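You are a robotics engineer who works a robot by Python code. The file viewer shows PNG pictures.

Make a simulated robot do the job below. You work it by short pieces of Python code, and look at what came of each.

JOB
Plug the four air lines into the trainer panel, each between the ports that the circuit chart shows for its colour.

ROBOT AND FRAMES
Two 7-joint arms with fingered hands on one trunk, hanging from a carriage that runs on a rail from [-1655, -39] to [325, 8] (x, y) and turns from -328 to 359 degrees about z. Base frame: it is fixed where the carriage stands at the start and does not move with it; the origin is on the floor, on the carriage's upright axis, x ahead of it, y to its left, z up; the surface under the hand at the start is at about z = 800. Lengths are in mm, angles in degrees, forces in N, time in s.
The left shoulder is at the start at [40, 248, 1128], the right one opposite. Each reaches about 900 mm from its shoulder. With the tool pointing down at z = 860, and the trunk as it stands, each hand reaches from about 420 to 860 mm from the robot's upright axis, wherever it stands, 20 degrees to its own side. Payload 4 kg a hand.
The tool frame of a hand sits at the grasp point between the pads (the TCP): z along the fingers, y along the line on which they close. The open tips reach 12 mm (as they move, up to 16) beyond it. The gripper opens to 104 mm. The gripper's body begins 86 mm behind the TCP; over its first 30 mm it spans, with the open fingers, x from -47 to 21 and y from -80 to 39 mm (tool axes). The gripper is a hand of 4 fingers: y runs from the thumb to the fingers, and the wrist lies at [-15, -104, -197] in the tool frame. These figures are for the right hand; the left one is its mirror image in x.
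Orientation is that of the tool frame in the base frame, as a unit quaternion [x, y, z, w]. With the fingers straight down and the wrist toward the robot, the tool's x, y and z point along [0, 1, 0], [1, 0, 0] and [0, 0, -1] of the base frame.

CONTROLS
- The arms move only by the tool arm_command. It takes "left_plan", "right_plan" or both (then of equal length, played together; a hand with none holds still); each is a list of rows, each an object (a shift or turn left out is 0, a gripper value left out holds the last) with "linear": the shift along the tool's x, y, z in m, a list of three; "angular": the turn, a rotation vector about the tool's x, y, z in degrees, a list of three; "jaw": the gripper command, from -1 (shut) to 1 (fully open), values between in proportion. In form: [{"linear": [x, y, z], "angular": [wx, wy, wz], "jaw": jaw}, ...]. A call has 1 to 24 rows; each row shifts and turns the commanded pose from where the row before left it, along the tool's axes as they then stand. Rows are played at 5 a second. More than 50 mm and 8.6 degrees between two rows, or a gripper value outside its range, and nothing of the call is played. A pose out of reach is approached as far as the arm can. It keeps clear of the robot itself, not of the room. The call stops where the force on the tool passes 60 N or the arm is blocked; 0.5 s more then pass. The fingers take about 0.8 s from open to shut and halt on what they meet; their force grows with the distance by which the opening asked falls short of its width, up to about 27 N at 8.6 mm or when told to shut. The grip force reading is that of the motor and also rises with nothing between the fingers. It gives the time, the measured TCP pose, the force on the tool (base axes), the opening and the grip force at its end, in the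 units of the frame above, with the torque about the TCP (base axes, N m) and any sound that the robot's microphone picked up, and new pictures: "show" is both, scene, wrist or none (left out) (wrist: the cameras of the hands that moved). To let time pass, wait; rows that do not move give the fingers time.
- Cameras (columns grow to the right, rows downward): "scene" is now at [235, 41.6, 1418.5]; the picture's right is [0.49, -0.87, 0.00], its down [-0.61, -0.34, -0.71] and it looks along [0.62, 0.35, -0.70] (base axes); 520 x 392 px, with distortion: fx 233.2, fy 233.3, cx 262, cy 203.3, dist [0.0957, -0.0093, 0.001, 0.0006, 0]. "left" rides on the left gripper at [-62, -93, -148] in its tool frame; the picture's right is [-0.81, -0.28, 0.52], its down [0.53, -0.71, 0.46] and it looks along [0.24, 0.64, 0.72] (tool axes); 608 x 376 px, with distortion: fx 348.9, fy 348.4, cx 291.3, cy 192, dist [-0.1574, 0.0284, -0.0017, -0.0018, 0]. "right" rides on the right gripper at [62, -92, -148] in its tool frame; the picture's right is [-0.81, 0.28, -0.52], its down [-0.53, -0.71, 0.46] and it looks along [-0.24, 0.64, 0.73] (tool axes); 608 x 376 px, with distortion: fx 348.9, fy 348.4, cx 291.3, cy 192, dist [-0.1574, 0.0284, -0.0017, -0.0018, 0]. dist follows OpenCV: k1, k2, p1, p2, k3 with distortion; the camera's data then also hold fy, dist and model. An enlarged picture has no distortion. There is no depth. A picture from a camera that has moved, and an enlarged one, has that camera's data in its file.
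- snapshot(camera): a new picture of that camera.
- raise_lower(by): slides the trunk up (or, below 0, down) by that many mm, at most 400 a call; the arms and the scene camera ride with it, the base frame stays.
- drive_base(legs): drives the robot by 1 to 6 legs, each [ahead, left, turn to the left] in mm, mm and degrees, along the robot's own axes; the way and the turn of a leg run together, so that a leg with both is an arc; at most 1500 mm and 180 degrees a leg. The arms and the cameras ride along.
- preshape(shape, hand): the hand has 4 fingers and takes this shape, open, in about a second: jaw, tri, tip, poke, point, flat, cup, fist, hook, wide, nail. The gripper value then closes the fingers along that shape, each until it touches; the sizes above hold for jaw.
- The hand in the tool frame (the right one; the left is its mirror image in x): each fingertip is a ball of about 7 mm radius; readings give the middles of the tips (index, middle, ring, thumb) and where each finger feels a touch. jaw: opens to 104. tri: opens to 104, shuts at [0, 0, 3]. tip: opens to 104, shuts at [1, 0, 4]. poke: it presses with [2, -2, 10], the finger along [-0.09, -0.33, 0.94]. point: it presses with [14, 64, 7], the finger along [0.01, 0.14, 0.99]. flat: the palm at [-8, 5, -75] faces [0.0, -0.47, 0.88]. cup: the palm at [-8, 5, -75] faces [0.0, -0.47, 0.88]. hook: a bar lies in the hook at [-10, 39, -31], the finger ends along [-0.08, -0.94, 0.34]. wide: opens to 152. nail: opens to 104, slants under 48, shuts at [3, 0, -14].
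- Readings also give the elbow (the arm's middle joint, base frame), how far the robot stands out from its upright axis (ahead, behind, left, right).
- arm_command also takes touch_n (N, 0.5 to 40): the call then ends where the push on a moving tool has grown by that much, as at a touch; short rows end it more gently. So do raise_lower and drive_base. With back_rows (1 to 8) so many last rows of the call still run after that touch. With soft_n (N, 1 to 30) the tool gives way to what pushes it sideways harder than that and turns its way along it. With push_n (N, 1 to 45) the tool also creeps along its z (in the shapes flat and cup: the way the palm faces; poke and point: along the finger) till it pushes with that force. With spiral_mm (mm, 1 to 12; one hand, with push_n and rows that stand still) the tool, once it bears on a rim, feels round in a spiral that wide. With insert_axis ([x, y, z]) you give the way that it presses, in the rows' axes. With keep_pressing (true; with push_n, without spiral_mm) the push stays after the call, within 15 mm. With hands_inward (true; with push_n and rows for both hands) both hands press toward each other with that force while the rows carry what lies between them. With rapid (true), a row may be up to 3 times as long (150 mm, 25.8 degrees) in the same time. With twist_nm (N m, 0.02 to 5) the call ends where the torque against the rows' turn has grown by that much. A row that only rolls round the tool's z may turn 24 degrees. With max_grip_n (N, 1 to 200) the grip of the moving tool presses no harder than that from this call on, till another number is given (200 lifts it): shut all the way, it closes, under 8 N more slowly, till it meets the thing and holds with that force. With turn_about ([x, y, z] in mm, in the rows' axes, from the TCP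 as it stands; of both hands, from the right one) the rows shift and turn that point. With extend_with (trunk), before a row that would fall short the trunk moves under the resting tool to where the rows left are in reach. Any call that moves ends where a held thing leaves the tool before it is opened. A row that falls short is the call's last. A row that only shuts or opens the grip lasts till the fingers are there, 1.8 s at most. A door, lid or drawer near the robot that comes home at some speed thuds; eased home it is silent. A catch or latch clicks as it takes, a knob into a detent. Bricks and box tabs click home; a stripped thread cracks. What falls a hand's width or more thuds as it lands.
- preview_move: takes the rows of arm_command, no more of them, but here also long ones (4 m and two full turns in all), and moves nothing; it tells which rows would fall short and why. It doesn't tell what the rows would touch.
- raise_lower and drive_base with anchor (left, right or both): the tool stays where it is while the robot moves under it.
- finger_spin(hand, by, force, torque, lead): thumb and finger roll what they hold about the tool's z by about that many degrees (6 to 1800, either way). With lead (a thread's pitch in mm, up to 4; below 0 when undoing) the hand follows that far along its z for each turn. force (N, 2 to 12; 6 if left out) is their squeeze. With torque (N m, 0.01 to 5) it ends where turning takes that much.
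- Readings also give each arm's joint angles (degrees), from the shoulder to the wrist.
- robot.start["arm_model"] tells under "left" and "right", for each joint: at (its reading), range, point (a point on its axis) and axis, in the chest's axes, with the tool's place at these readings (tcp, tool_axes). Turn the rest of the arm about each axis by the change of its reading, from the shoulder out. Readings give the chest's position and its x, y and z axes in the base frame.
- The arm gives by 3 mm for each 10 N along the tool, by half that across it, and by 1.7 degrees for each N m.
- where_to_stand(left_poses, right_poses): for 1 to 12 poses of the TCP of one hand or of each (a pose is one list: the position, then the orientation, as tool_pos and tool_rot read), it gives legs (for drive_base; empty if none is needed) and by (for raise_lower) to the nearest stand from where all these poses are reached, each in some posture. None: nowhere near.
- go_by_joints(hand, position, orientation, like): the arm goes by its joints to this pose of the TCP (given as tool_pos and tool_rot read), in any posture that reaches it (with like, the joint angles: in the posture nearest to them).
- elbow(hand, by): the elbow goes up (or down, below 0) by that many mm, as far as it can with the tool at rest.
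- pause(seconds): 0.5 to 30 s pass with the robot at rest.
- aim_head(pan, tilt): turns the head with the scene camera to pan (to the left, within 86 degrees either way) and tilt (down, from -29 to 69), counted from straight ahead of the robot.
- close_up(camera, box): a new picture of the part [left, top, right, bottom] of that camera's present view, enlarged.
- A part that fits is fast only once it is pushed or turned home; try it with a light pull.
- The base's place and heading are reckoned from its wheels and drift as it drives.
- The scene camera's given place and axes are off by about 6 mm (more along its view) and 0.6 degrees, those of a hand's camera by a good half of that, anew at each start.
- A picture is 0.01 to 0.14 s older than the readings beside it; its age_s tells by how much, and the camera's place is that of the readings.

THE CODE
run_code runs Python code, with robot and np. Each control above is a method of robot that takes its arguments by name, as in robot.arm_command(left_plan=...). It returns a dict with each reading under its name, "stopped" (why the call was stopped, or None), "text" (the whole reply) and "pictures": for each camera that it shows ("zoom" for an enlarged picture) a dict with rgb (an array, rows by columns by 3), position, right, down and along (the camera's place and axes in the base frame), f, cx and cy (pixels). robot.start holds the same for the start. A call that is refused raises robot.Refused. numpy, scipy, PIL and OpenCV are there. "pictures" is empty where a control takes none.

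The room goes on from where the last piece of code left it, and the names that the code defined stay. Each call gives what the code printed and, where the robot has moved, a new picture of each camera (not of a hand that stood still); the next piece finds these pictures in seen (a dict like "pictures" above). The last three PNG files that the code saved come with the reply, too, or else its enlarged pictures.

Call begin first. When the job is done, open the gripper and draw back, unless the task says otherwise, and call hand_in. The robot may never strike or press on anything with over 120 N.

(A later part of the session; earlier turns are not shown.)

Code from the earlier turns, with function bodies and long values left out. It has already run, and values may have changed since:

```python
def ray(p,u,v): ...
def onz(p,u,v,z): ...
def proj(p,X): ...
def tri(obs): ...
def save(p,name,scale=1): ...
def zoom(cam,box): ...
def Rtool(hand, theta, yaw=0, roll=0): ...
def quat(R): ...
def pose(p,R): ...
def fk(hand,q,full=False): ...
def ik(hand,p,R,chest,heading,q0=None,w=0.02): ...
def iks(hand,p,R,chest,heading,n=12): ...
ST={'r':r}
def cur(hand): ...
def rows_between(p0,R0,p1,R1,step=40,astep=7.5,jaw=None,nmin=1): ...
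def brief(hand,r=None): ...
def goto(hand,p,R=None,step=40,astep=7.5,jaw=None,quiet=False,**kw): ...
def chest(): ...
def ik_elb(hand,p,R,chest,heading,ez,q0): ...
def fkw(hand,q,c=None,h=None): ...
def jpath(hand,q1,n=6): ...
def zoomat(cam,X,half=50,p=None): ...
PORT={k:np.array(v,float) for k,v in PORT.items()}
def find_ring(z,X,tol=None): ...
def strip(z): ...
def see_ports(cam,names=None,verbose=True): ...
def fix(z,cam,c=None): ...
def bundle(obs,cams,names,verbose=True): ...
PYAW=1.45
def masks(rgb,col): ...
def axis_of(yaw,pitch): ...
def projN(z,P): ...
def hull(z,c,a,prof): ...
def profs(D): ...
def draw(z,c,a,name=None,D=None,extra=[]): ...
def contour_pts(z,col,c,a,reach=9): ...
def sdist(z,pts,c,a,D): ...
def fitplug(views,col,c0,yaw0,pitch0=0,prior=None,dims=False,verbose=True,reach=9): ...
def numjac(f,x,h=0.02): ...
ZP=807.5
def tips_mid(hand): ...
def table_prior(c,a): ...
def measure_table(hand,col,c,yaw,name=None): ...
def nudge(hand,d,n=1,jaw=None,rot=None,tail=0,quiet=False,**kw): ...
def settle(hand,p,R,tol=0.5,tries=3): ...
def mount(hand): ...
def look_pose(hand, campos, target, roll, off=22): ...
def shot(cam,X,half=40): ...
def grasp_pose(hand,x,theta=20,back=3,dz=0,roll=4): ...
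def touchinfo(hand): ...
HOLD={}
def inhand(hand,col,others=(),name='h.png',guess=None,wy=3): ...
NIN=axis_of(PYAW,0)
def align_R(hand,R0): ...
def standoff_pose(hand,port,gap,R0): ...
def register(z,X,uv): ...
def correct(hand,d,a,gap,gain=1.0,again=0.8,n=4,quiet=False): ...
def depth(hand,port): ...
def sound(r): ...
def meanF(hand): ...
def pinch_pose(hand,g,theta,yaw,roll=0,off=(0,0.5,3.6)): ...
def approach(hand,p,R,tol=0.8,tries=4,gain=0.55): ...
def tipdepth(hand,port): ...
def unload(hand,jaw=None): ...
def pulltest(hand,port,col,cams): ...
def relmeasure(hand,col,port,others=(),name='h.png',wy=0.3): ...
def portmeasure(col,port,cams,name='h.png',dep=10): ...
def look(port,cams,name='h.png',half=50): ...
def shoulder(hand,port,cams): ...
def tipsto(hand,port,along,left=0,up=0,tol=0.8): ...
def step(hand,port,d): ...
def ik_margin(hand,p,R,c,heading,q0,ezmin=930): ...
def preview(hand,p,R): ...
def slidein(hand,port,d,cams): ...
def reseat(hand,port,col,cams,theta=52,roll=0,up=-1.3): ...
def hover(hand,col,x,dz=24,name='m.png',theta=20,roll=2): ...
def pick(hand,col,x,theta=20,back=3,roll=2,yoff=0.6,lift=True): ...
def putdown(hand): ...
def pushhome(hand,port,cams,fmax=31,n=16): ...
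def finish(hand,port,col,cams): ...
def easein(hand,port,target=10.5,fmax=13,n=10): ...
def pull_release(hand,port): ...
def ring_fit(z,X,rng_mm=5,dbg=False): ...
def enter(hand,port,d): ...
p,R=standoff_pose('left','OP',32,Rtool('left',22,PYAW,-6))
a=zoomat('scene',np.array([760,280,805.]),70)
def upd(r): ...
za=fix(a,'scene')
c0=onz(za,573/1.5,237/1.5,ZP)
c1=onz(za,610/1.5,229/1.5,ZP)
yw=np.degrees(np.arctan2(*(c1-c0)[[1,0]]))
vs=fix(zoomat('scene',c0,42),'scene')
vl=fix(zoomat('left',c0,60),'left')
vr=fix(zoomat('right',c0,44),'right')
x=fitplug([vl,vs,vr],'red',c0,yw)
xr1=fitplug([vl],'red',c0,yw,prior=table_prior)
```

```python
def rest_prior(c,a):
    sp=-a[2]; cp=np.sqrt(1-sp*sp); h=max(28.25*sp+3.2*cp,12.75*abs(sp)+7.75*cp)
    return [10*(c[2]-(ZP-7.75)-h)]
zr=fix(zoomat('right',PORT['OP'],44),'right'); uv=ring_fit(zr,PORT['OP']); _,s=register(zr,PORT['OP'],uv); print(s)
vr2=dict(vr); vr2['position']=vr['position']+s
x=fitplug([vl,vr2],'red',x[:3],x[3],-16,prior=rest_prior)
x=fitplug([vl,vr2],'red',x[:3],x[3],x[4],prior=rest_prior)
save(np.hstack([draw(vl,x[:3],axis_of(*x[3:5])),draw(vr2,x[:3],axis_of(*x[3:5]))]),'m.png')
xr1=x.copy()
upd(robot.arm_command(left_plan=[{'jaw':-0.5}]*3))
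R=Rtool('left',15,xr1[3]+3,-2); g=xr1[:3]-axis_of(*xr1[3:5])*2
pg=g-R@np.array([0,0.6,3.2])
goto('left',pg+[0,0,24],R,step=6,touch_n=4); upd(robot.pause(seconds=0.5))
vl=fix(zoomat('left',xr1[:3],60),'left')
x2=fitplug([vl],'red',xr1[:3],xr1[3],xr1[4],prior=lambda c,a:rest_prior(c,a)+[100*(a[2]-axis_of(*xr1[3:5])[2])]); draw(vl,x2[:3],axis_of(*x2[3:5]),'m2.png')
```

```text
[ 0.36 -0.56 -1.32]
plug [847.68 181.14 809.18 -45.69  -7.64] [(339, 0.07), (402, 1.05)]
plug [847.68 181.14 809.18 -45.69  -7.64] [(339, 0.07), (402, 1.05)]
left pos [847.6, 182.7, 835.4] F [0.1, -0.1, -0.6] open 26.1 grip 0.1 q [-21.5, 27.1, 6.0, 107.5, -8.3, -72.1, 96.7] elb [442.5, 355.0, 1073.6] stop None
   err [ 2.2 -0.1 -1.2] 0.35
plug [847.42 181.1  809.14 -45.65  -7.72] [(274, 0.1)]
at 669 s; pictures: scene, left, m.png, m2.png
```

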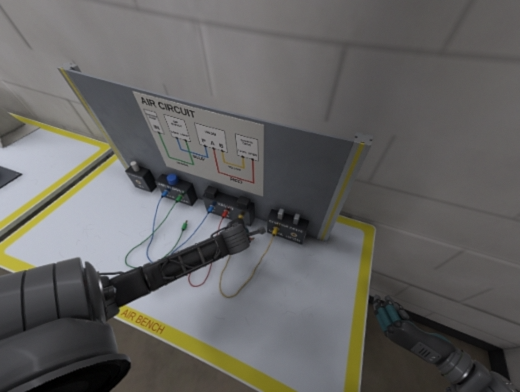

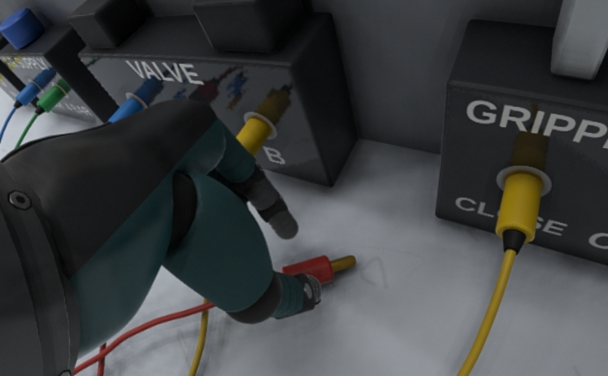

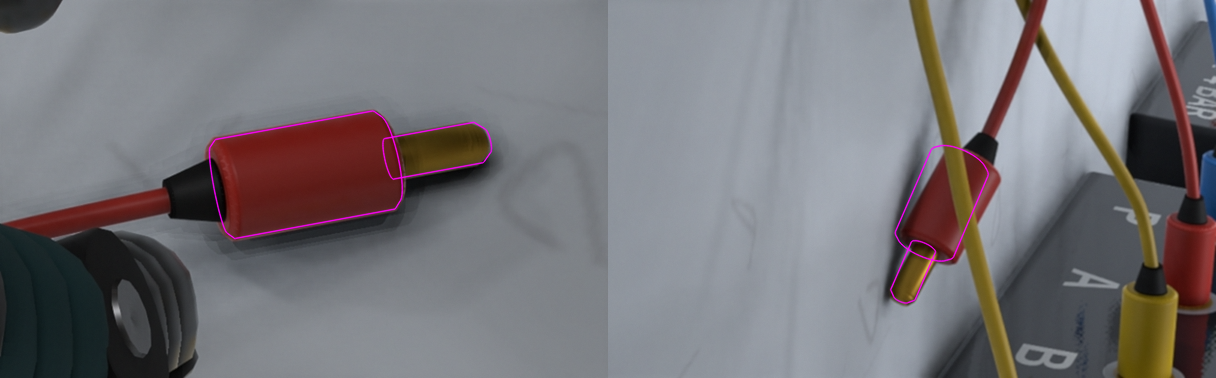

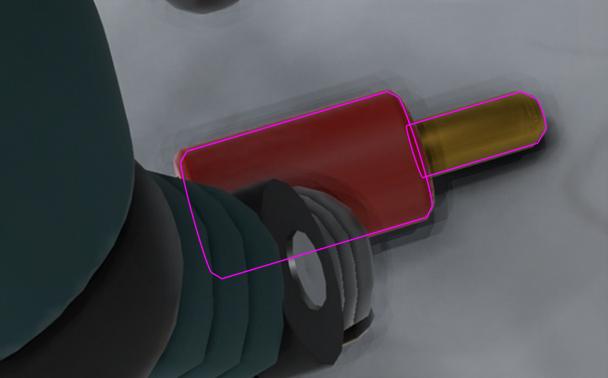

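```python
def setgrip(hand,target):
    r=upd(robot.arm_command(**{hand+'_plan':[{'jaw':-1}]*4},max_grip_n=target)); g=r[hand+'_grasp_force']
    if g<0.6*target:
        r=upd(robot.arm_command(**{hand+'_plan':[{'jaw':-1}]*4},max_grip_n=target*1.8))
    print('grip',r[hand+'_grasp_force'],r[hand+'_opening'])
def pick(hand,col,x,theta=20,back=3,roll=2,yoff=0.6,grip=10):
    p,R=grasp_pose(hand,x,theta=theta,dz=8,roll=roll,back=back); p=p-R@[0,yoff,0]
    goto(hand,p,R,step=5,quiet=True,touch_n=5); upd(robot.pause(seconds=0.5)); approach(hand,p,R,tol=1.2)
    r=nudge(hand,[0,0,-13],n=13,touch_n=4); touchinfo(hand)
    if cur(hand)[0][2]>815.5: print('stopped high'); return False
    r=upd(robot.arm_command(**{hand+'_plan':[{'jaw':-1}]*3},max_grip_n=5)); touchinfo(hand)
    setgrip(hand,grip); r=ST['r']; touchinfo(hand)
    tc=r.get(hand+'_touch')
    ok=bool(tc and tc[0] and tc[3] and tc[0][1]-tc[3][1]>13)
    t,R=cur(hand); a=R.T@axis_of(x[3],x[4]); HOLD[hand]=(np.array([0,1.0,5.0])+back*a,a)
    if not ok: print('grip doubtful')
    return ok
xx=np.array([847.0,180.6,ZP,-43.5,-12])
ok=pick('left','red',xx,theta=15)
if ok:
    nudge('left',[0,0,16],n=3,quiet=True); nudge('left',[-15,0,50],n=5,tail=2); touchinfo('left')
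    x=inhand('left','red',['right'],wy=0.3)
```

```text
approach err [ 1.  -0.1 -0.2] 0.23
left pos [844.4, 182.5, 812.2] F [0.1, -0.1, 0.5] open 27.0 grip 0.0 q [-21.3, 26.2, 5.1, 104.3, -9.2, -69.0, 97.1] elb [443.8, 351.0, 1068.6] stop stopped in row 9 (left hand): the force on the tool changed by as much as was asked; the commanded pose now lies on the row's line, as far along as the tool got
  tips [-0.3 19.5  4.2] [ -0.3 -20.    3.1] z 807.5 810.0 touch [[4.9, 21.1, 11.0], None, None, None]
  tips [-0.8 12.9  4.9] [ -0.1 -12.6   3.5] z 807.3 809.4 touch [[1.4, 9.1, 5.1], None, None, [0.0, -7.1, 2.6]]
grip 8.0 9.2
  tips [-1.  11.9  3.8] [ -0.1 -12.6   3.5] z 808.2 809.2 touch [[-1.1, 7.8, 5.4], None, None, [0.4, -6.8, 2.4]]
left pos [828.3, 184.1, 876.9] F [-0.4, 1.1, -0.7] open 9.2 grip 8.5 q [-25.6, 27.7, 9.2, 116.9, -5.7, -77.8, 94.5] elb [432.6, 372.5, 1079.3] stop None
  tips [-1.  11.9  3.8] [ -0.1 -12.6   3.5] z 873.0 874.0 touch [[-0.2, 8.2, 3.4], None, None, [0.5, -6.6, 2.2]]
plug [832.72 180.46 876.94 -42.02 -20.35] [(351, 0.43), (283, 1.35)]
in hand centre [-5.53  0.39  1.43] axis [-0.81  0.04  0.58] tip world [853.44 161.79 866.6 ] yaw/pitch [-42.02 -20.35]
at 679 s; pictures: scene, left, h.png
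```

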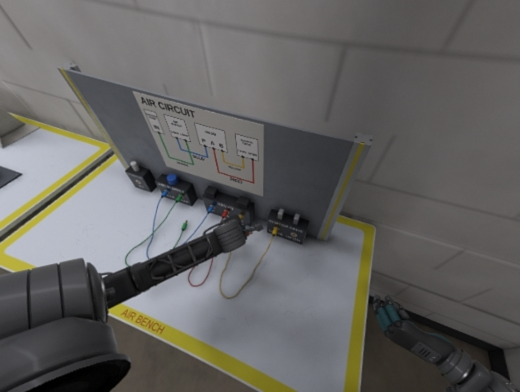

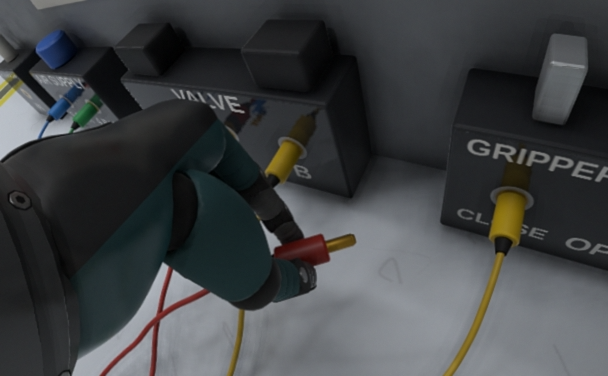

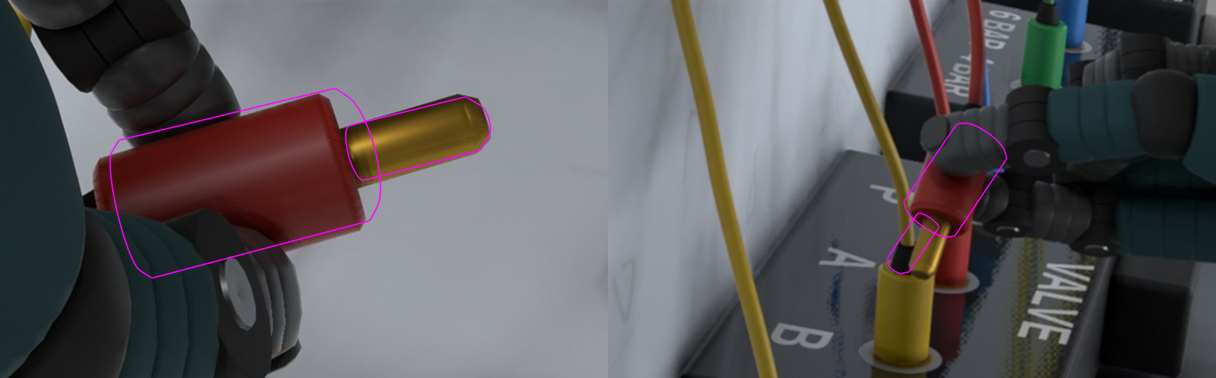

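```python
HOLD['left']=(np.array([-3,0.8,5.0]),np.array([-0.92,0,0.39])/np.linalg.norm([-0.92,0,0.39]))
x=inhand('left','red',wy=3,name='h2.png')
goto('left',[805,150,915],Rtool('left',22,-30,-3),step=10,astep=4)
goto('left',[815,20,905],Rtool('left',24,-10,-5),step=10,astep=4); touchinfo('left')
x=inhand('left','red',['right'],wy=0.3)
```

```text
plug [830.78 181.49 876.83 -48.52  -3.99] [(321, 0.6)]
in hand centre [-3.45 -0.19  1.01] axis [-0.94 -0.09  0.33] tip world [850.44 159.25 874.76] yaw/pitch [-48.52  -3.99]
left pos [805.3, 148.2, 916.1] F [0.3, -0.6, -0.1] open 9.2 grip 8.1 q [-22.9, 19.0, 5.9, 124.5, -17.5, -88.4, 105.3] elb [409.5, 330.5, 1058.1] stop None
   err [ 0.3 -1.8  1.1] 0.35
left pos [813.9, 20.2, 905.4] F [-0.1, -0.2, -0.4] open 9.2 grip 8.1 q [-0.6, 7.2, -10.5, 106.7, -33.1, -104.6, 125.2] elb [464.1, 199.3, 1029.3] stop None
   err [-1.1  0.2  0.4] 0.34
  tips [-1.  11.9  3.8] [ -0.5 -12.5   2.6] z 901.3 904.3 touch [[-0.4, 8.1, 4.5], None, None, [-1.6, -6.7, 3.0]]
plug [820.25  19.46 903.49 -14.28   4.51] [(308, 0.48), (464, 0.35)]
in hand centre [-5.06  0.57  4.32] axis [-0.94 -0.08  0.34] tip world [848.99  12.14 905.82] yaw/pitch [-14.28   4.51]
at 684 s; pictures: scene, left, h2.png, h.png
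```

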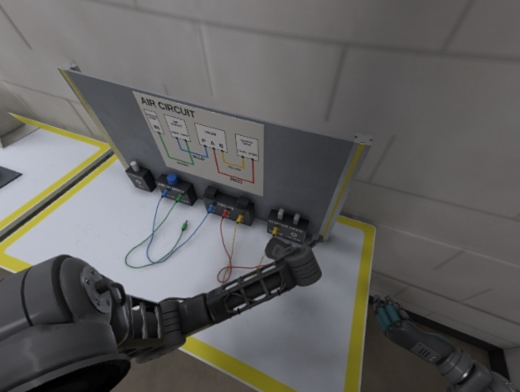

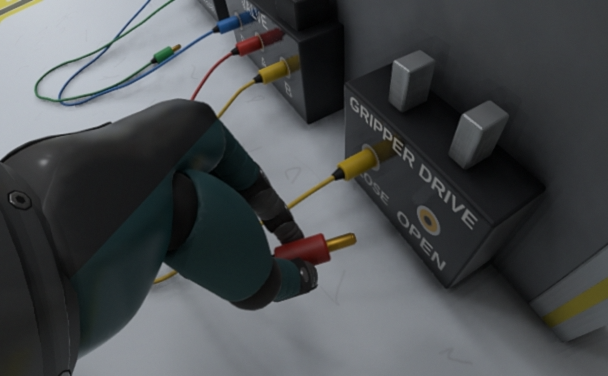

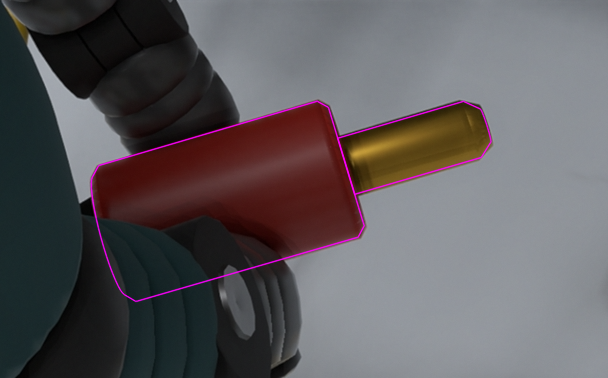

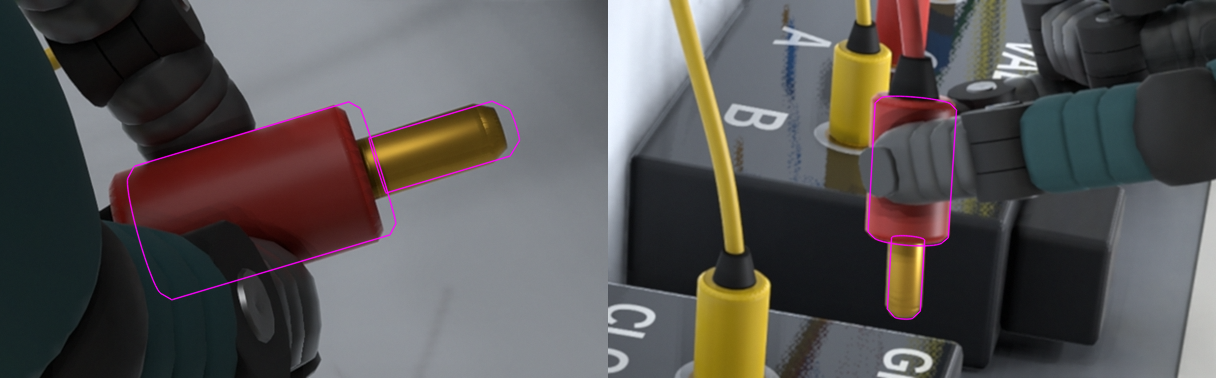

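```python
HOLD['left']=(np.array([-3.5,0.6,4.5]),HOLD['left'][1])
p,R=standoff_pose('left','OP',32,Rtool('left',22,PYAW,-6)); tx=preview('left',p+NIN*50,R); print(tx[:200])
if tx.startswith('every'):
    goto('left',p,R,step=8,astep=4); upd(robot.pause(seconds=0.5))
    d,a=relmeasure('left','red','OP',['right'],name='h2.png')
    if np.linalg.norm(d-NIN*(d@NIN))<7 and a@NIN>0.98:
        correct('left',d,a,11,gain=0.85)
        d,a=relmeasure('left','red','OP',['right'])
```

```text
every row is in reach
left fingertips at the last pose, as now bent (base frame): [[901.0, 26.0, 854.0], [873.0, 15.0, 910.0], [855.0, 11.0, 911.0], [903.0, 2.0, 857.0]]
left pos [851.3, 12.2, 858.6] F [-1.3, 0.0, -0.9] open 9.3 grip 8.0 q [11.3, 1.4, -3.9, 85.7, -33.2, -105.5, 134.5] elb [502.5, 137.9, 1037.4] stop None
   err [ 2.1 -1.7 -0.2] 0.12
left shift [ 2.39 -1.03  0.17]
right shift [ 0.42 -0.62 -1.39]
plug [857.23  14.09 855.36   0.33   0.01] [(270, 0.25), (381, 0.4)]
tip-port: along -28.8 left -1.3 up -0.3 | yaw err -1.1 pitch 0.0 hold (array([-4.78,  1.62,  5.07]), array([-0.94, -0.09,  0.34]))
left pos [867.9, 13.9, 857.8] F [-0.2, 1.0, 0.1] open 9.4 grip 7.9 q [14.0, 2.4, -3.7, 82.2, -31.9, -105.1, 135.4] elb [521.0, 132.3, 1044.9] stop None
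left shift [ 1.72 -0.7  -0.03]
right shift [ 0.27 -0.52 -1.42]
plug [873.27  14.38 855.37   1.45  -0.09] [(259, 0.61), (446, 0.31)]
tip-port: along -12.7 left -0.8 up -0.4 | yaw err -0.0 pitch -0.1 hold (array([-4.28,  0.11,  4.09]), array([-0.94, -0.09,  0.34]))
at 688 s; pictures: scene, left, h2.png, h.png
```

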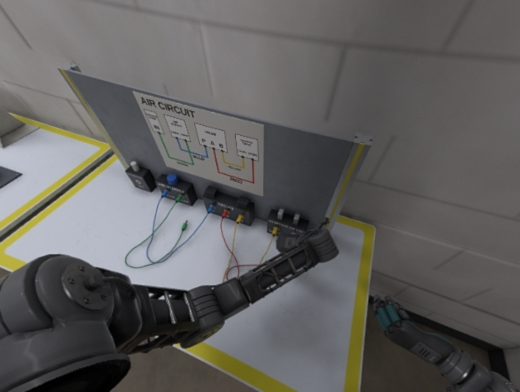

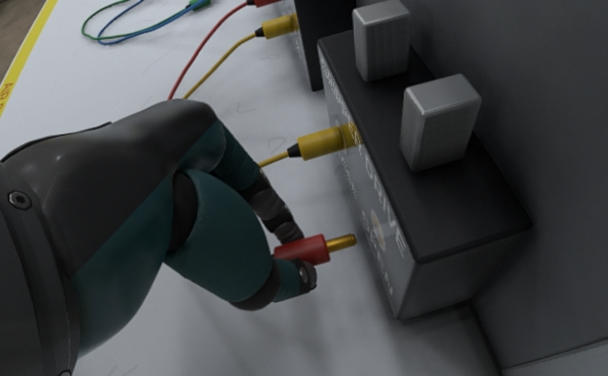

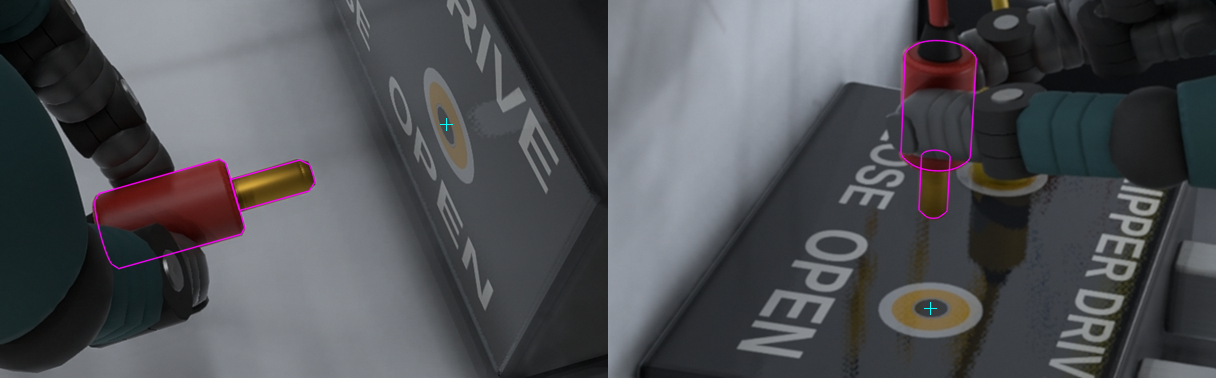

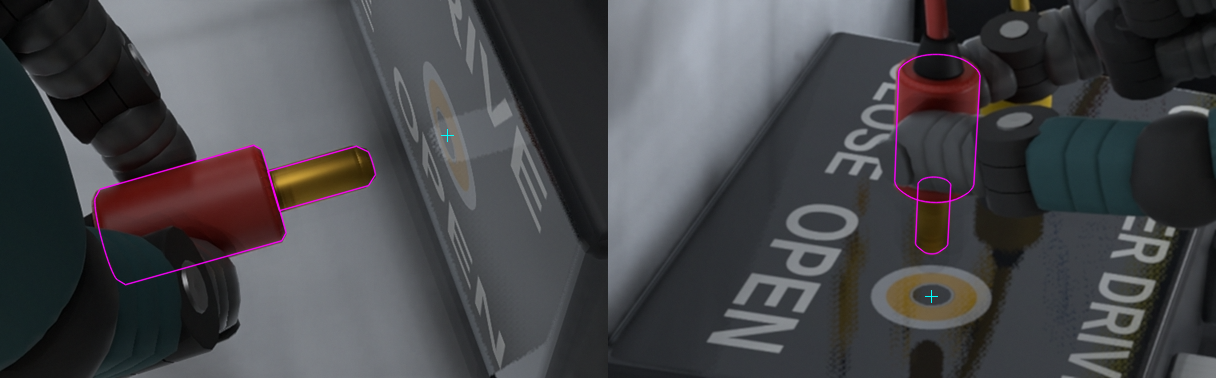

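```python
upd(robot.arm_command(left_plan=[{'jaw':-1}]*4,max_grip_n=30)); brief('left'); touchinfo('left')
d,a=relmeasure('left','red','OP',['right'],name='h2.png')
if a@NIN<np.cos(np.radians(1.5)) or np.linalg.norm(d-NIN*(d@NIN))>1.8:
    correct('left',d,a,10,gain=0.8); d,a=relmeasure('left','red','OP',['right'],name='h2.png')
if np.linalg.norm(d-NIN*(d@NIN))<2:
    dd=enter('left','OP',d)
    if dd[0]>3: easein('left','OP',target=19.5,fmax=18,n=20); touchinfo('left'); brief('left')
look('OP',['left','right'])
```

```text
left pos [868.0, 14.0, 857.9] F [0.2, -0.1, 0.1] open 8.4 grip 12.1 q [14.0, 2.4, -3.7, 82.2, -31.9, -105.1, 135.4] elb [521.0, 132.3, 1044.9] stop None
  tips [-1.  11.9  3.8] [ -0.1 -12.1   2.8] z 853.4 856.6 touch [[-1.3, 8.4, 4.0], None, None, [-0.4, -7.8, 2.6]]
left shift [ 1.68 -0.64 -0.01]
right shift [ 0.3  -0.53 -1.35]
plug [873.11  14.52 855.27   1.57  -0.2 ] [(320, 0.77), (447, 0.33)]
tip-port: along -12.9 left -0.6 up -0.6 | yaw err 0.1 pitch -0.2 hold (array([-3.98,  0.2 ,  4.18]), array([-0.94, -0.09,  0.34]))
first [ 6.03  0.42 -0.62] [-2.5, 0.1, -1.0] stopped in row 10 (left hand): the force on the tool changed by as much as was asked; the commanded pose now lies on the row's line, as far along as the tool got
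[7.02 0.1  0.2 ] [-3.45 -0.05 -0.05] []
[ 8.6  -0.64  0.6 ] [-3.06 -0.23  0.26] []
[ 9.44  1.04 -0.2 ] [-4.67 -0.14  0.19] []
[10.03  1.02 -0.67] [-5.62 -0.77 -0.06] []
[10.54  1.21 -0.77] [-7.08 -0.6   0.72] []
[11.3  -0.11  1.26] [-9.35 -0.37  0.17] []
[11.61  0.16  0.86] [-10.67  -1.41   1.02] []
[13.49 -0.37  0.39] [-11.8   -0.01   1.16] []
[13.99 -0.48  0.79] [-12.98   0.13   0.14] []
[16.31  0.26  0.76] [-9.98 -0.49  0.52] [('heard', 'snap')]
  tips [-1.  11.9  3.8] [  0.7 -11.8   3.2] z 855.0 857.5 touch [[-0.1, 7.6, 4.4], None, None, [0.9, -6.1, 3.1]]
left pos [897.2, 15.6, 859.5] F [-10.5, -0.8, 0.1] open 6.9 grip 26.9 q [18.9, 3.4, -2.1, 75.7, -31.1, -103.0, 134.3] elb [546.2, 127.6, 1054.6] stop None
at 703 s; pictures: scene, left, h2.png, h.png
```

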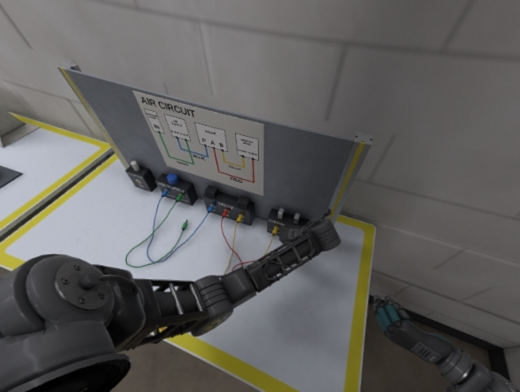

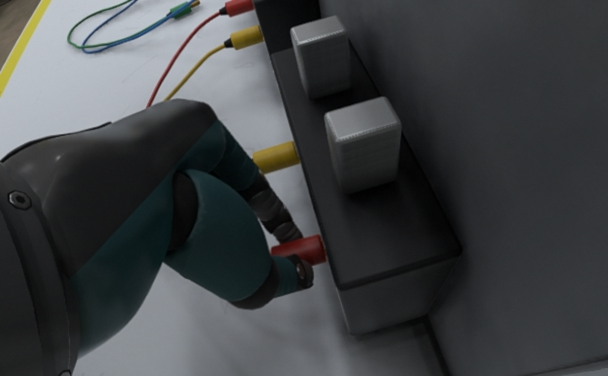

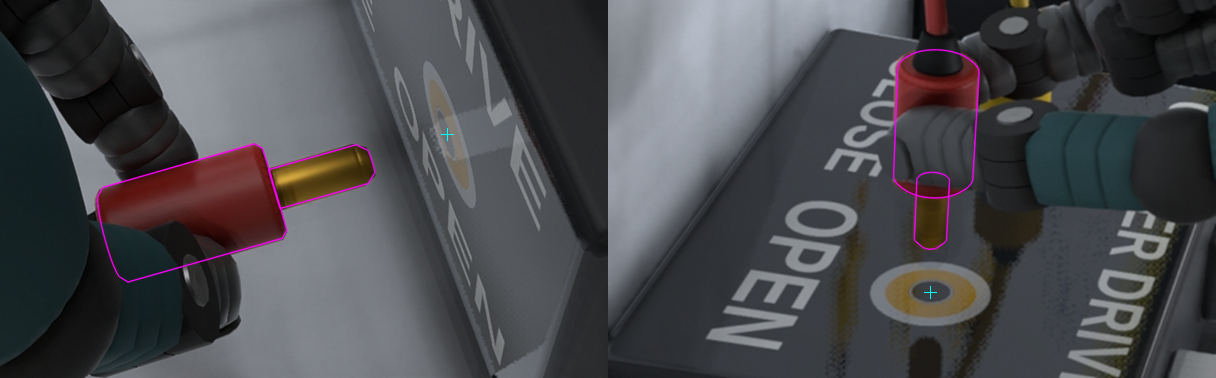

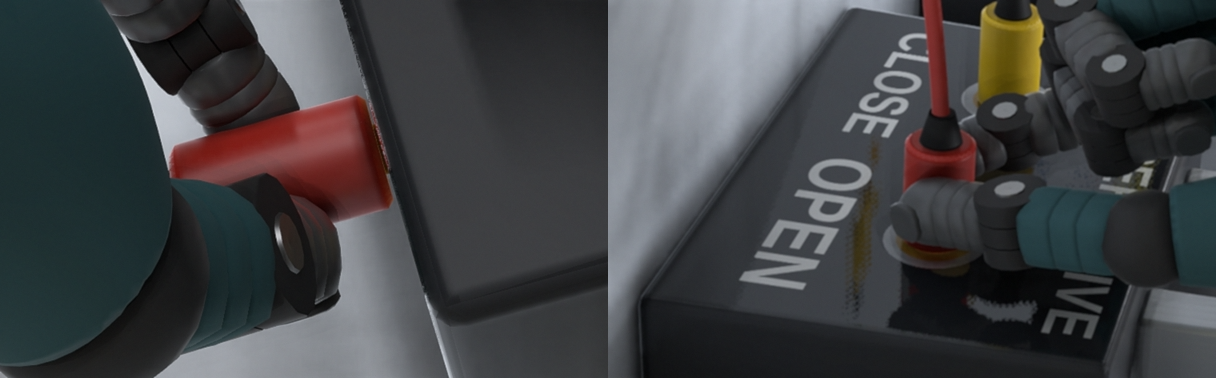

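```python
easein('left','OP',target=20,fmax=15,n=3)
pull_release('left','OP'); look('OP',['left','right'])
nudge('left',[-40,10,50],n=3)
goto('left',[790,250,980],Rtool('left',25,-15,-2))
goto('left',[780,440,900],Rtool('left',22,0,-2)); upd(robot.pause(seconds=0.5))
a=zoomat('scene',np.array([760,180,805.]),70); save(a,'m.png',1.5)
```

```text
[17.02  0.84 -0.91] [-12.6   -0.36   0.79] []
[16.92  0.84 -0.71] [-11.29  -1.26  -0.79] []
[17.21  0.63 -0.98] [-14.34   0.87   1.44] []
   [16.82  0.75 -0.71] [-10.    -0.43  -1.41] []
   [15.11  0.46  0.96] [-7.79 -0.23 -0.94] []
   [14.63  0.49  1.2 ] [-3.99 -1.64 -2.56] []
   [14.81 -0.97  0.25] [ 0.51 -0.17 -4.38] []
   [14.51 -0.86 -0.05] [ 2.11 -1.01 -2.36] []
   [14.41 -1.2  -0.08] [ 3.83  0.82 -1.98] []
left pos [867.4, 13.5, 892.5] F [-0.6, 0.5, 0.8] open 30.1 grip 0.0 q [14.3, 2.1, -3.3, 87.4, -33.3, -109.5, 131.9] elb [517.5, 133.0, 1042.7] stop None
left pos [825.2, 22.8, 943.5] F [0.2, -0.3, 0.1] open 30.1 grip 0.1 q [9.3, -3.5, -0.9, 102.0, -42.2, -115.5, 123.0] elb [482.6, 122.1, 1036.4] stop None
left pos [789.9, 249.5, 977.9] F [-0.6, -0.1, -1.1] open 30.1 grip 0.0 q [-29.2, 12.6, 22.4, 135.1, -17.2, -93.6, 103.6] elb [363.9, 327.9, 1061.3] stop None
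   err [-0.1 -0.5 -2.1] 0.24
left pos [781.4, 440.5, 902.7] F [0.1, 0.4, 0.5] open 30.1 grip 0.0 q [-36.7, 13.6, 42.2, 116.2, -4.9, -78.6, 105.9] elb [341.0, 361.5, 1091.9] stop None
   err [1.4 0.5 2.7] 0.3
at 721 s; pictures: scene, left, h.png, m.png
```

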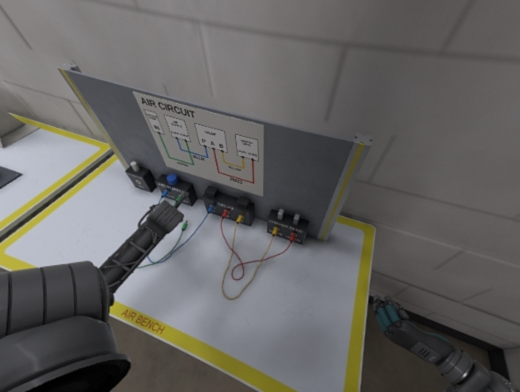

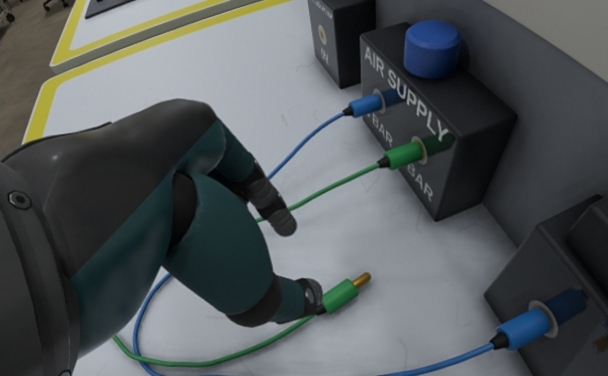

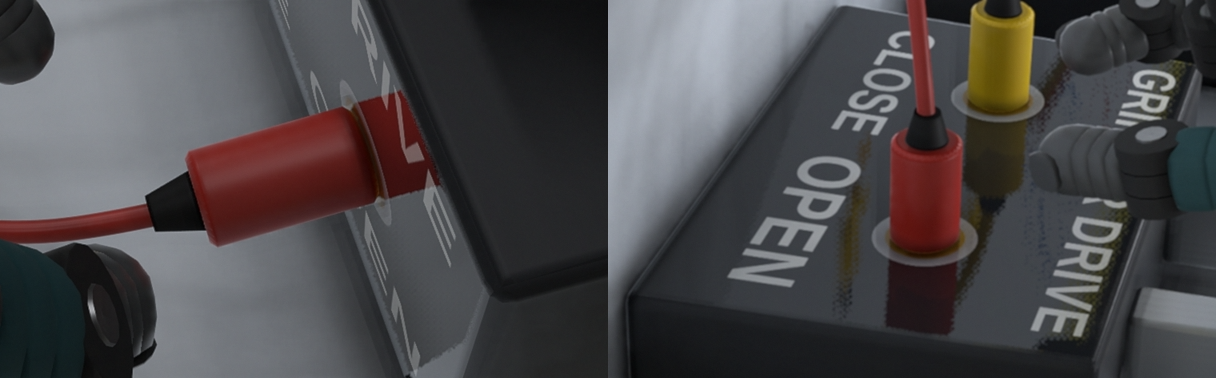

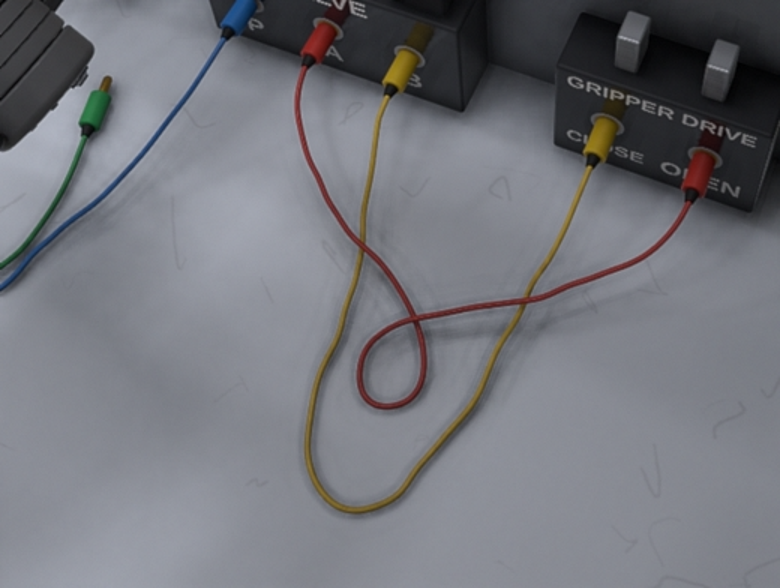

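```python
pl_=fix(seen['left'],'left')
c0=onz(pl_,340,295,ZP); c1=onz(pl_,369,275,ZP); yw=np.degrees(np.arctan2(*(c1-c0)[[1,0]])); print(c0,yw)
xg2=measure_table('left','green',c0,yw)
pg,Rg=grasp_pose('left',xg2,dz=24,roll=2); goto('left',pg,Rg,step=10); upd(robot.pause(seconds=0.5))
xg2=measure_table('left','green',xg2[:3],xg2[3],'m.png')
ok=pick('left','green',xg2,grip=9)
if ok:
    nudge('left',[0,0,16],n=3,quiet=True); nudge('left',[-10,0,50],n=5,tail=2); touchinfo('left')
    x=inhand('left','green',wy=3)
```

```text
[802.56 445.82 807.5 ] 14.581109692284285
plug [801.24 445.32 807.5   14.82   0.01] [(287, 0.11)]
left pos [794.7, 444.2, 833.6] F [0.0, -0.6, 0.2] open 30.1 grip 0.0 q [-24.4, 14.0, 37.4, 100.1, -14.2, -82.9, 117.6] elb [389.3, 327.1, 1058.4] stop None
   err [-2.6 -0.2 -0.9] 0.41
plug [801.49 446.49 807.51  14.95   0.01] [(282, 0.11)]
approach err [ 0.5  0.3 -0.8] 0.2
left pos [798.7, 444.3, 813.0] F [0.2, 0.3, -0.4] open 30.8 grip 0.0 q [-22.7, 14.1, 36.6, 95.8, -15.3, -80.5, 118.3] elb [397.9, 322.4, 1052.8] stop stopped in row 9 (left hand): the force on the tool changed by as much as was asked; the commanded pose now lies on the row's line, as far along as the tool got
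  tips [-0.3 22.3  3.7] [  0.1 -22.4   3.1] z 808.9 810.8 touch None
  tips [-1.  11.8  4. ] [ -0.1 -12.4   3.2] z 809.1 810.3 touch [[-1.0, 7.2, 4.0], None, None, [-0.5, -6.8, 4.4]]
grip 8.6 8.8
  tips [-1.  11.8  4. ] [ -0.1 -12.4   3.2] z 809.0 810.2 touch [[-1.1, 8.0, 4.1], None, None, [-0.1, -7.1, 3.4]]
left pos [789.9, 443.7, 879.4] F [0.7, 0.9, 0.2] open 8.2 grip 8.9 q [-26.0, 13.9, 40.1, 108.0, -12.6, -89.1, 113.7] elb [382.6, 331.9, 1061.6] stop None
  tips [-1.  11.8  4. ] [ -0.1 -12.4   3.2] z 875.6 876.8 touch [[-1.3, 8.6, 4.3], None, None, [0.1, -7.3, 4.1]]
plug [791.67 444.12 877.42  14.43  -1.25] [(282, 0.12)]
in hand centre [-1.04  0.01  2.48] axis [-0.93 -0.01  0.36] tip world [820.47 451.53 876.78] yaw/pitch [14.43 -1.25]
at 733 s; pictures: scene, left, m.png, h.png
```

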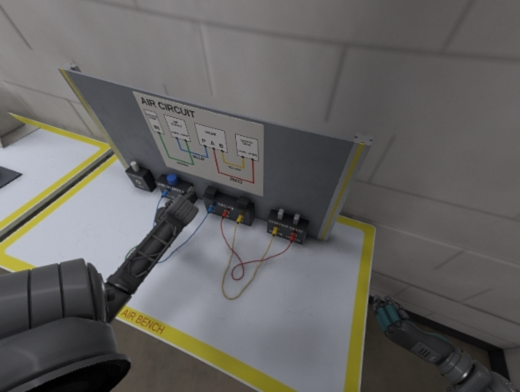

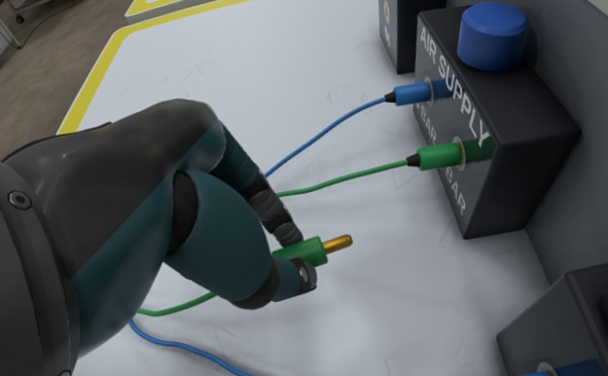

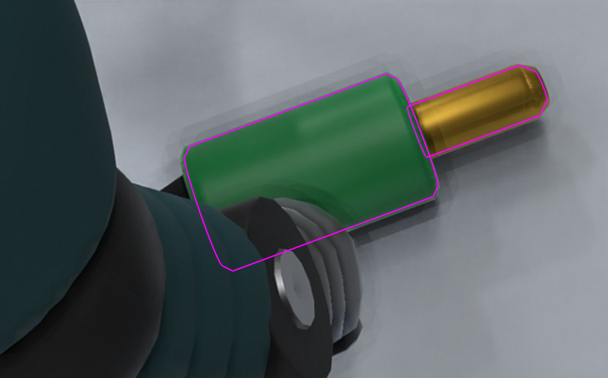

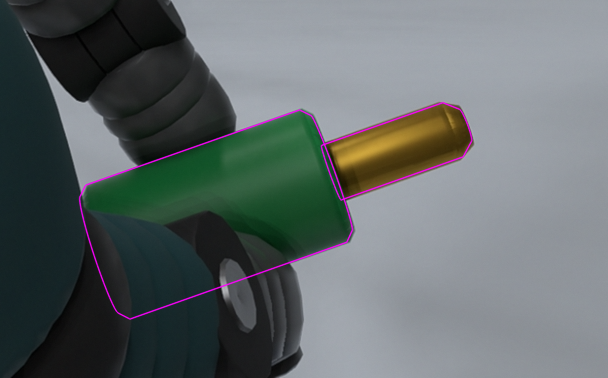

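```python
goto('left',[770,500,960],Rtool('left',22,5,-2),step=10,astep=4)
goto('left',[780,700,950],Rtool('left',22,0,-3),step=10,astep=4); touchinfo('left')
for cp in ([640,60,960],[630,10,965],[610,-60,960]):
    p,R=look_pose('right',np.array(cp,float),[870,731,850],-100); tx=preview('right',p,R); print(cp,tx[:120])
    if tx.startswith('every row'): goto('right',p,R); break
HOLD['left']=(np.array([-1.5,0.8,4.5]),HOLD['left'][1])
p,R=standoff_pose('left','IN',32,Rtool('left',20,PYAW,-4)); print(preview('left',p+NIN*60,R)[:300])
```

```text
left pos [767.5, 500.2, 961.0] F [-0.1, 0.0, -0.4] open 8.9 grip 9.1 q [-37.1, 14.3, 53.9, 118.8, 1.1, -84.3, 100.1] elb [343.2, 369.7, 1091.1] stop None
   err [-2.5  0.2  1. ] 0.24
left pos [783.9, 700.7, 949.0] F [-0.9, 0.4, 0.1] open 8.1 grip 8.5 q [-41.2, 28.9, 69.2, 83.9, 22.4, -60.8, 78.6] elb [386.1, 435.9, 1140.0] stop None
   err [ 3.9  0.7 -1. ] 0.36
  tips [-1.  11.8  4. ] [  0.5 -13.3   4.1] z 945.1 945.7 touch [[-1.3, 7.1, 4.5], None, None, [-0.2, -7.3, 3.3]]
[640, 60, 960] every row is in reach
right fingertips at the last pose, as now bent (base frame): [[714.0, 234.0, 1006.0], [690.0, 188.
right pos [720.2, 215.8, 1003.9] F [0.3, 0.1, 0.6] open 12.4 grip 0.1 q [57.2, -23.7, -112.0, 53.1, -162.0, -30.8, 158.1] elb [422.5, -224.8, 1185.6] stop None
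   err [ 0.6 -5.6 -2.6] 0.34
every row is in reach
left fingertips at the last pose, as now bent (base frame): [[895.0, 742.0, 857.0], [864.0, 731.0, 912.0], [846.0, 728.0, 913.0], [894.0, 717.0, 859.0]]
at 744 s; pictures: scene, right, left
```

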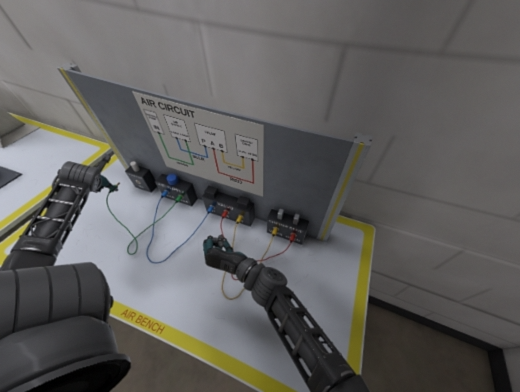

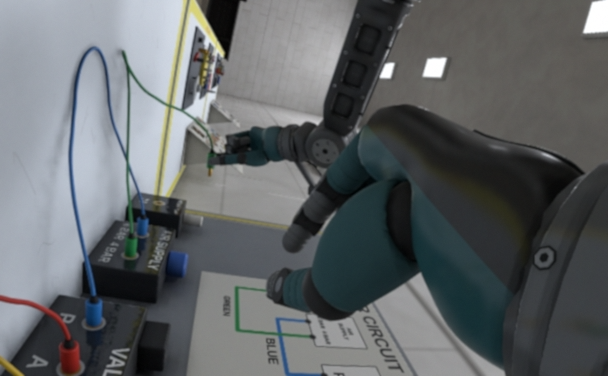

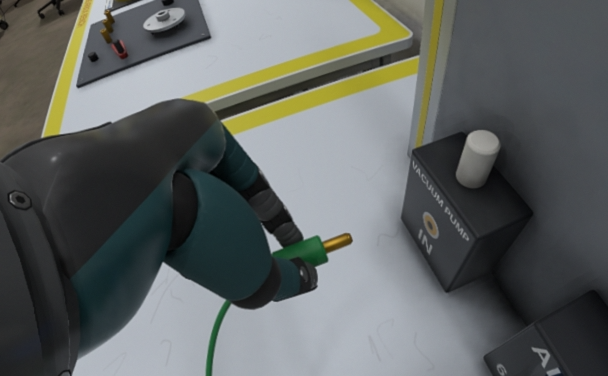

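```python
goto('left',p,R,step=8,astep=4); upd(robot.pause(seconds=0.5))
d,a=relmeasure('left','green','IN',['right'],name='h2.png')
if np.linalg.norm(d-NIN*(d@NIN))<7 and a@NIN>0.98:
    correct('left',d,a,11,gain=0.85)
    upd(robot.arm_command(left_plan=[{'jaw':-1}]*3,max_grip_n=16)); brief('left'); touchinfo('left')
    d,a=relmeasure('left','green','IN',['right'])
```

```text
left pos [830.8, 727.2, 862.7] F [-0.1, -0.1, -1.0] open 8.0 grip 9.5 q [-27.4, 40.2, 58.5, 53.8, 19.1, -47.3, 78.8] elb [477.9, 429.8, 1138.4] stop None
   err [-1.4 -2.1  1.9] 0.24
left shift [0.62 0.59 0.5 ]
right shift [-1.47  0.59  0.23]
plug [834.86 728.21 858.92   1.61   1.86] [(464, 0.18), (339, 0.45)]
tip-port: along -32.4 left -1.7 up 2.8 | yaw err 0.2 pitch 1.9 hold (array([-2.32,  1.06,  5.31]), array([-0.94, -0.01,  0.33]))
left pos [853.5, 731.1, 860.3] F [-0.4, 0.4, 0.0] open 8.0 grip 9.0 q [-22.6, 44.7, 55.4, 46.2, 18.8, -46.6, 77.7] elb [508.7, 426.0, 1147.0] stop None
left pos [853.5, 731.0, 860.3] F [0.2, 0.3, 0.3] open 7.9 grip 15.8 q [-22.6, 44.7, 55.5, 46.2, 18.7, -46.6, 77.8] elb [508.7, 426.0, 1147.0] stop None
  tips [-1.  11.8  4. ] [ -0.2 -11.8   2.6] z 856.1 858.7 touch [[-0.8, 7.8, 3.8], None, None, [-0.8, -7.0, 4.1]]
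left shift [ 0.06 -0.72 -0.34]
right shift [-1.35  0.58  0.46]
plug [855.38 731.62 856.61  -0.02   2.73] [(306, 0.14), (396, 0.79)]
tip-port: along -11.9 left 0.4 up 0.9 | yaw err -1.5 pitch 2.7 hold (array([-0.56,  0.81,  4.07]), array([-0.95, -0.04,  0.3 ]))
at 750 s; pictures: scene, left, h2.png, h.png
```

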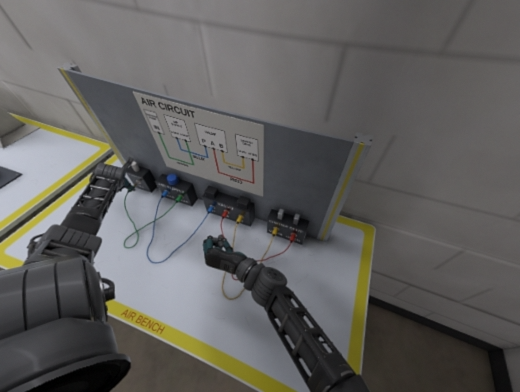

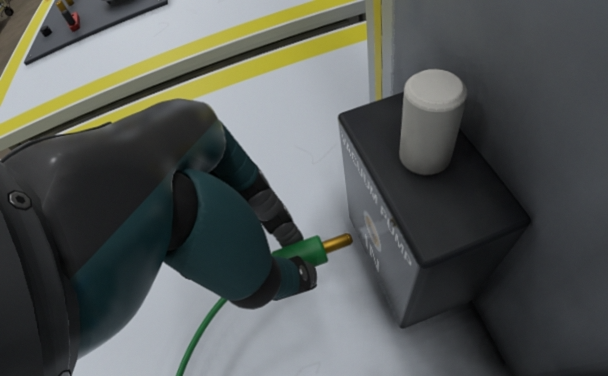

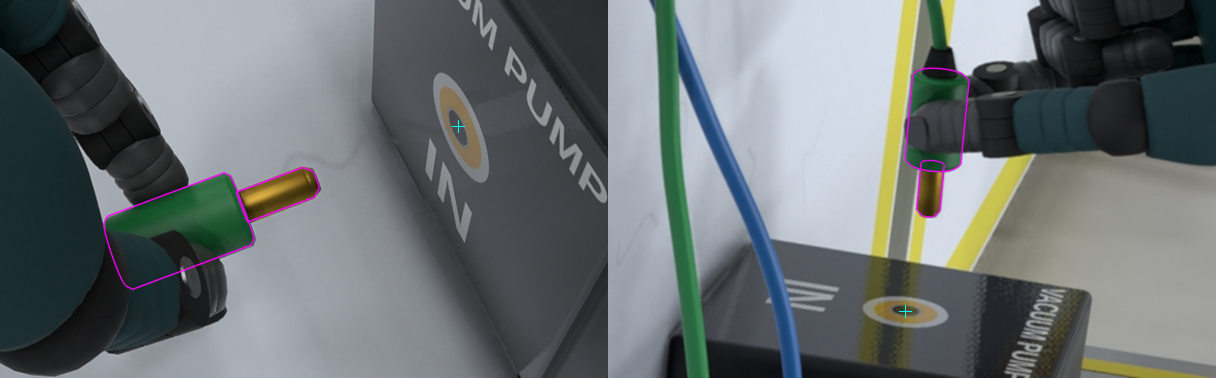

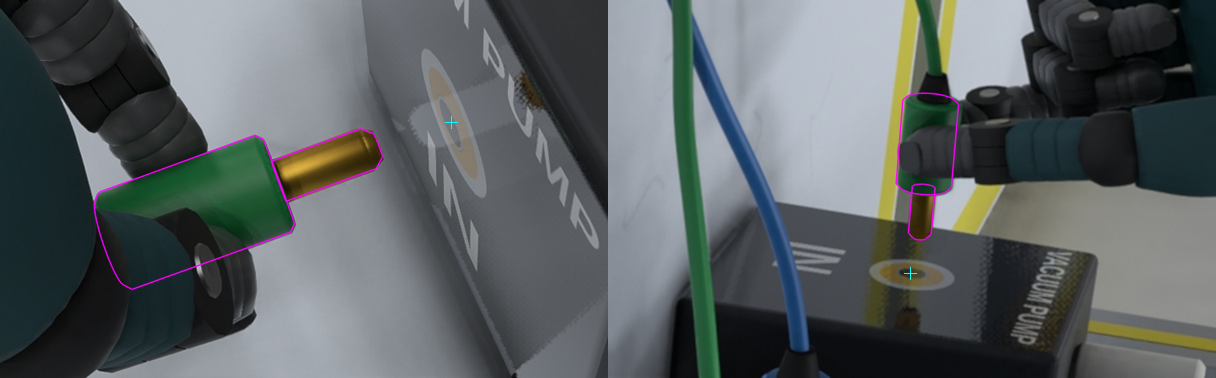

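```python
correct('left',d,a,9,gain=0.8,again=0.45)
d,a=relmeasure('left','green','IN',['right'],name='h2.png')
if np.linalg.norm(d-NIN*(d@NIN))<2:
    dd=enter('left','IN',d)
    if dd[0]>3:
        upd(robot.arm_command(left_plan=[{'jaw':-1}]*2,max_grip_n=27))
        easein('left','IN',target=19.5,fmax=18,n=20); touchinfo('left'); brief('left')
look('IN',['left','right'])
```

```text
left pos [857.0, 730.5, 859.1] F [0.4, 0.1, 0.6] open 7.9 grip 15.9 q [-20.9, 46.2, 54.0, 44.0, 17.9, -47.6, 78.1] elb [518.1, 428.5, 1150.0] stop None
left shift [ 1.11 -0.35 -0.01]
right shift [-1.41  0.61  0.48]
plug [859.32 730.81 855.57   0.15   1.72] [(318, 0.18), (395, 0.8)]
tip-port: along -7.9 left -0.4 up -0.7 | yaw err -1.3 pitch 1.7 hold (array([-1.1 ,  0.45,  4.06]), array([-0.96, -0.04,  0.29]))
first [ 4.81  1.5  -1.59] [-3.7, -1.5, 1.6] stopped in row 10 (left hand): the force on the tool changed by as much as was asked; the commanded pose now lies on the row's line, as far along as the tool got
[ 5.22  1.65 -1.79] [-4.92 -0.86  1.22] []
[ 5.65 -0.67 -0.96] [-6.16 -0.76  1.44] []
[ 9.33 -1.93 -1.59] [-4.12 -0.54 -0.13] []
[ 9.62 -1.85 -1.96] [-4.96 -0.97  1.06] []
[10.44 -1.17 -1.16] [-6.14 -0.78  0.3 ] []
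[11.57  0.07 -0.53] [-7.68 -1.25  1.21] []
[11.24 -0.93 -0.13] [-9.68 -0.63  1.14] []
[12.04 -0.85 -0.69] [-10.06  -0.99   0.91] []
[12.22 -1.16 -0.61] [-10.89  -0.31   0.36] []
[14.25  0.49 -0.98] [-13.1   -1.19   2.53] []
[15.   -1.73 -0.38] [-11.03   0.71  -0.64] []
[17.31 -1.49  0.42] [-10.03   0.22  -0.51] [('heard', 'snap')]
  tips [-1.5 11.9  4.6] [ -0.2 -10.2   3.3] z 855.9 858.3 touch [[-1.6, 8.1, 4.2], None, None, [-0.4, -6.6, 3.9]]
left pos [882.3, 730.0, 860.7] F [-10.8, 0.8, -1.0] open 6.9 grip 26.7 q [-12.1, 51.6, 49.0, 33.1, 16.8, -45.3, 76.6] elb [559.5, 423.2, 1169.1] stop None
at 768 s; pictures: scene, left, h2.png, h.png
```

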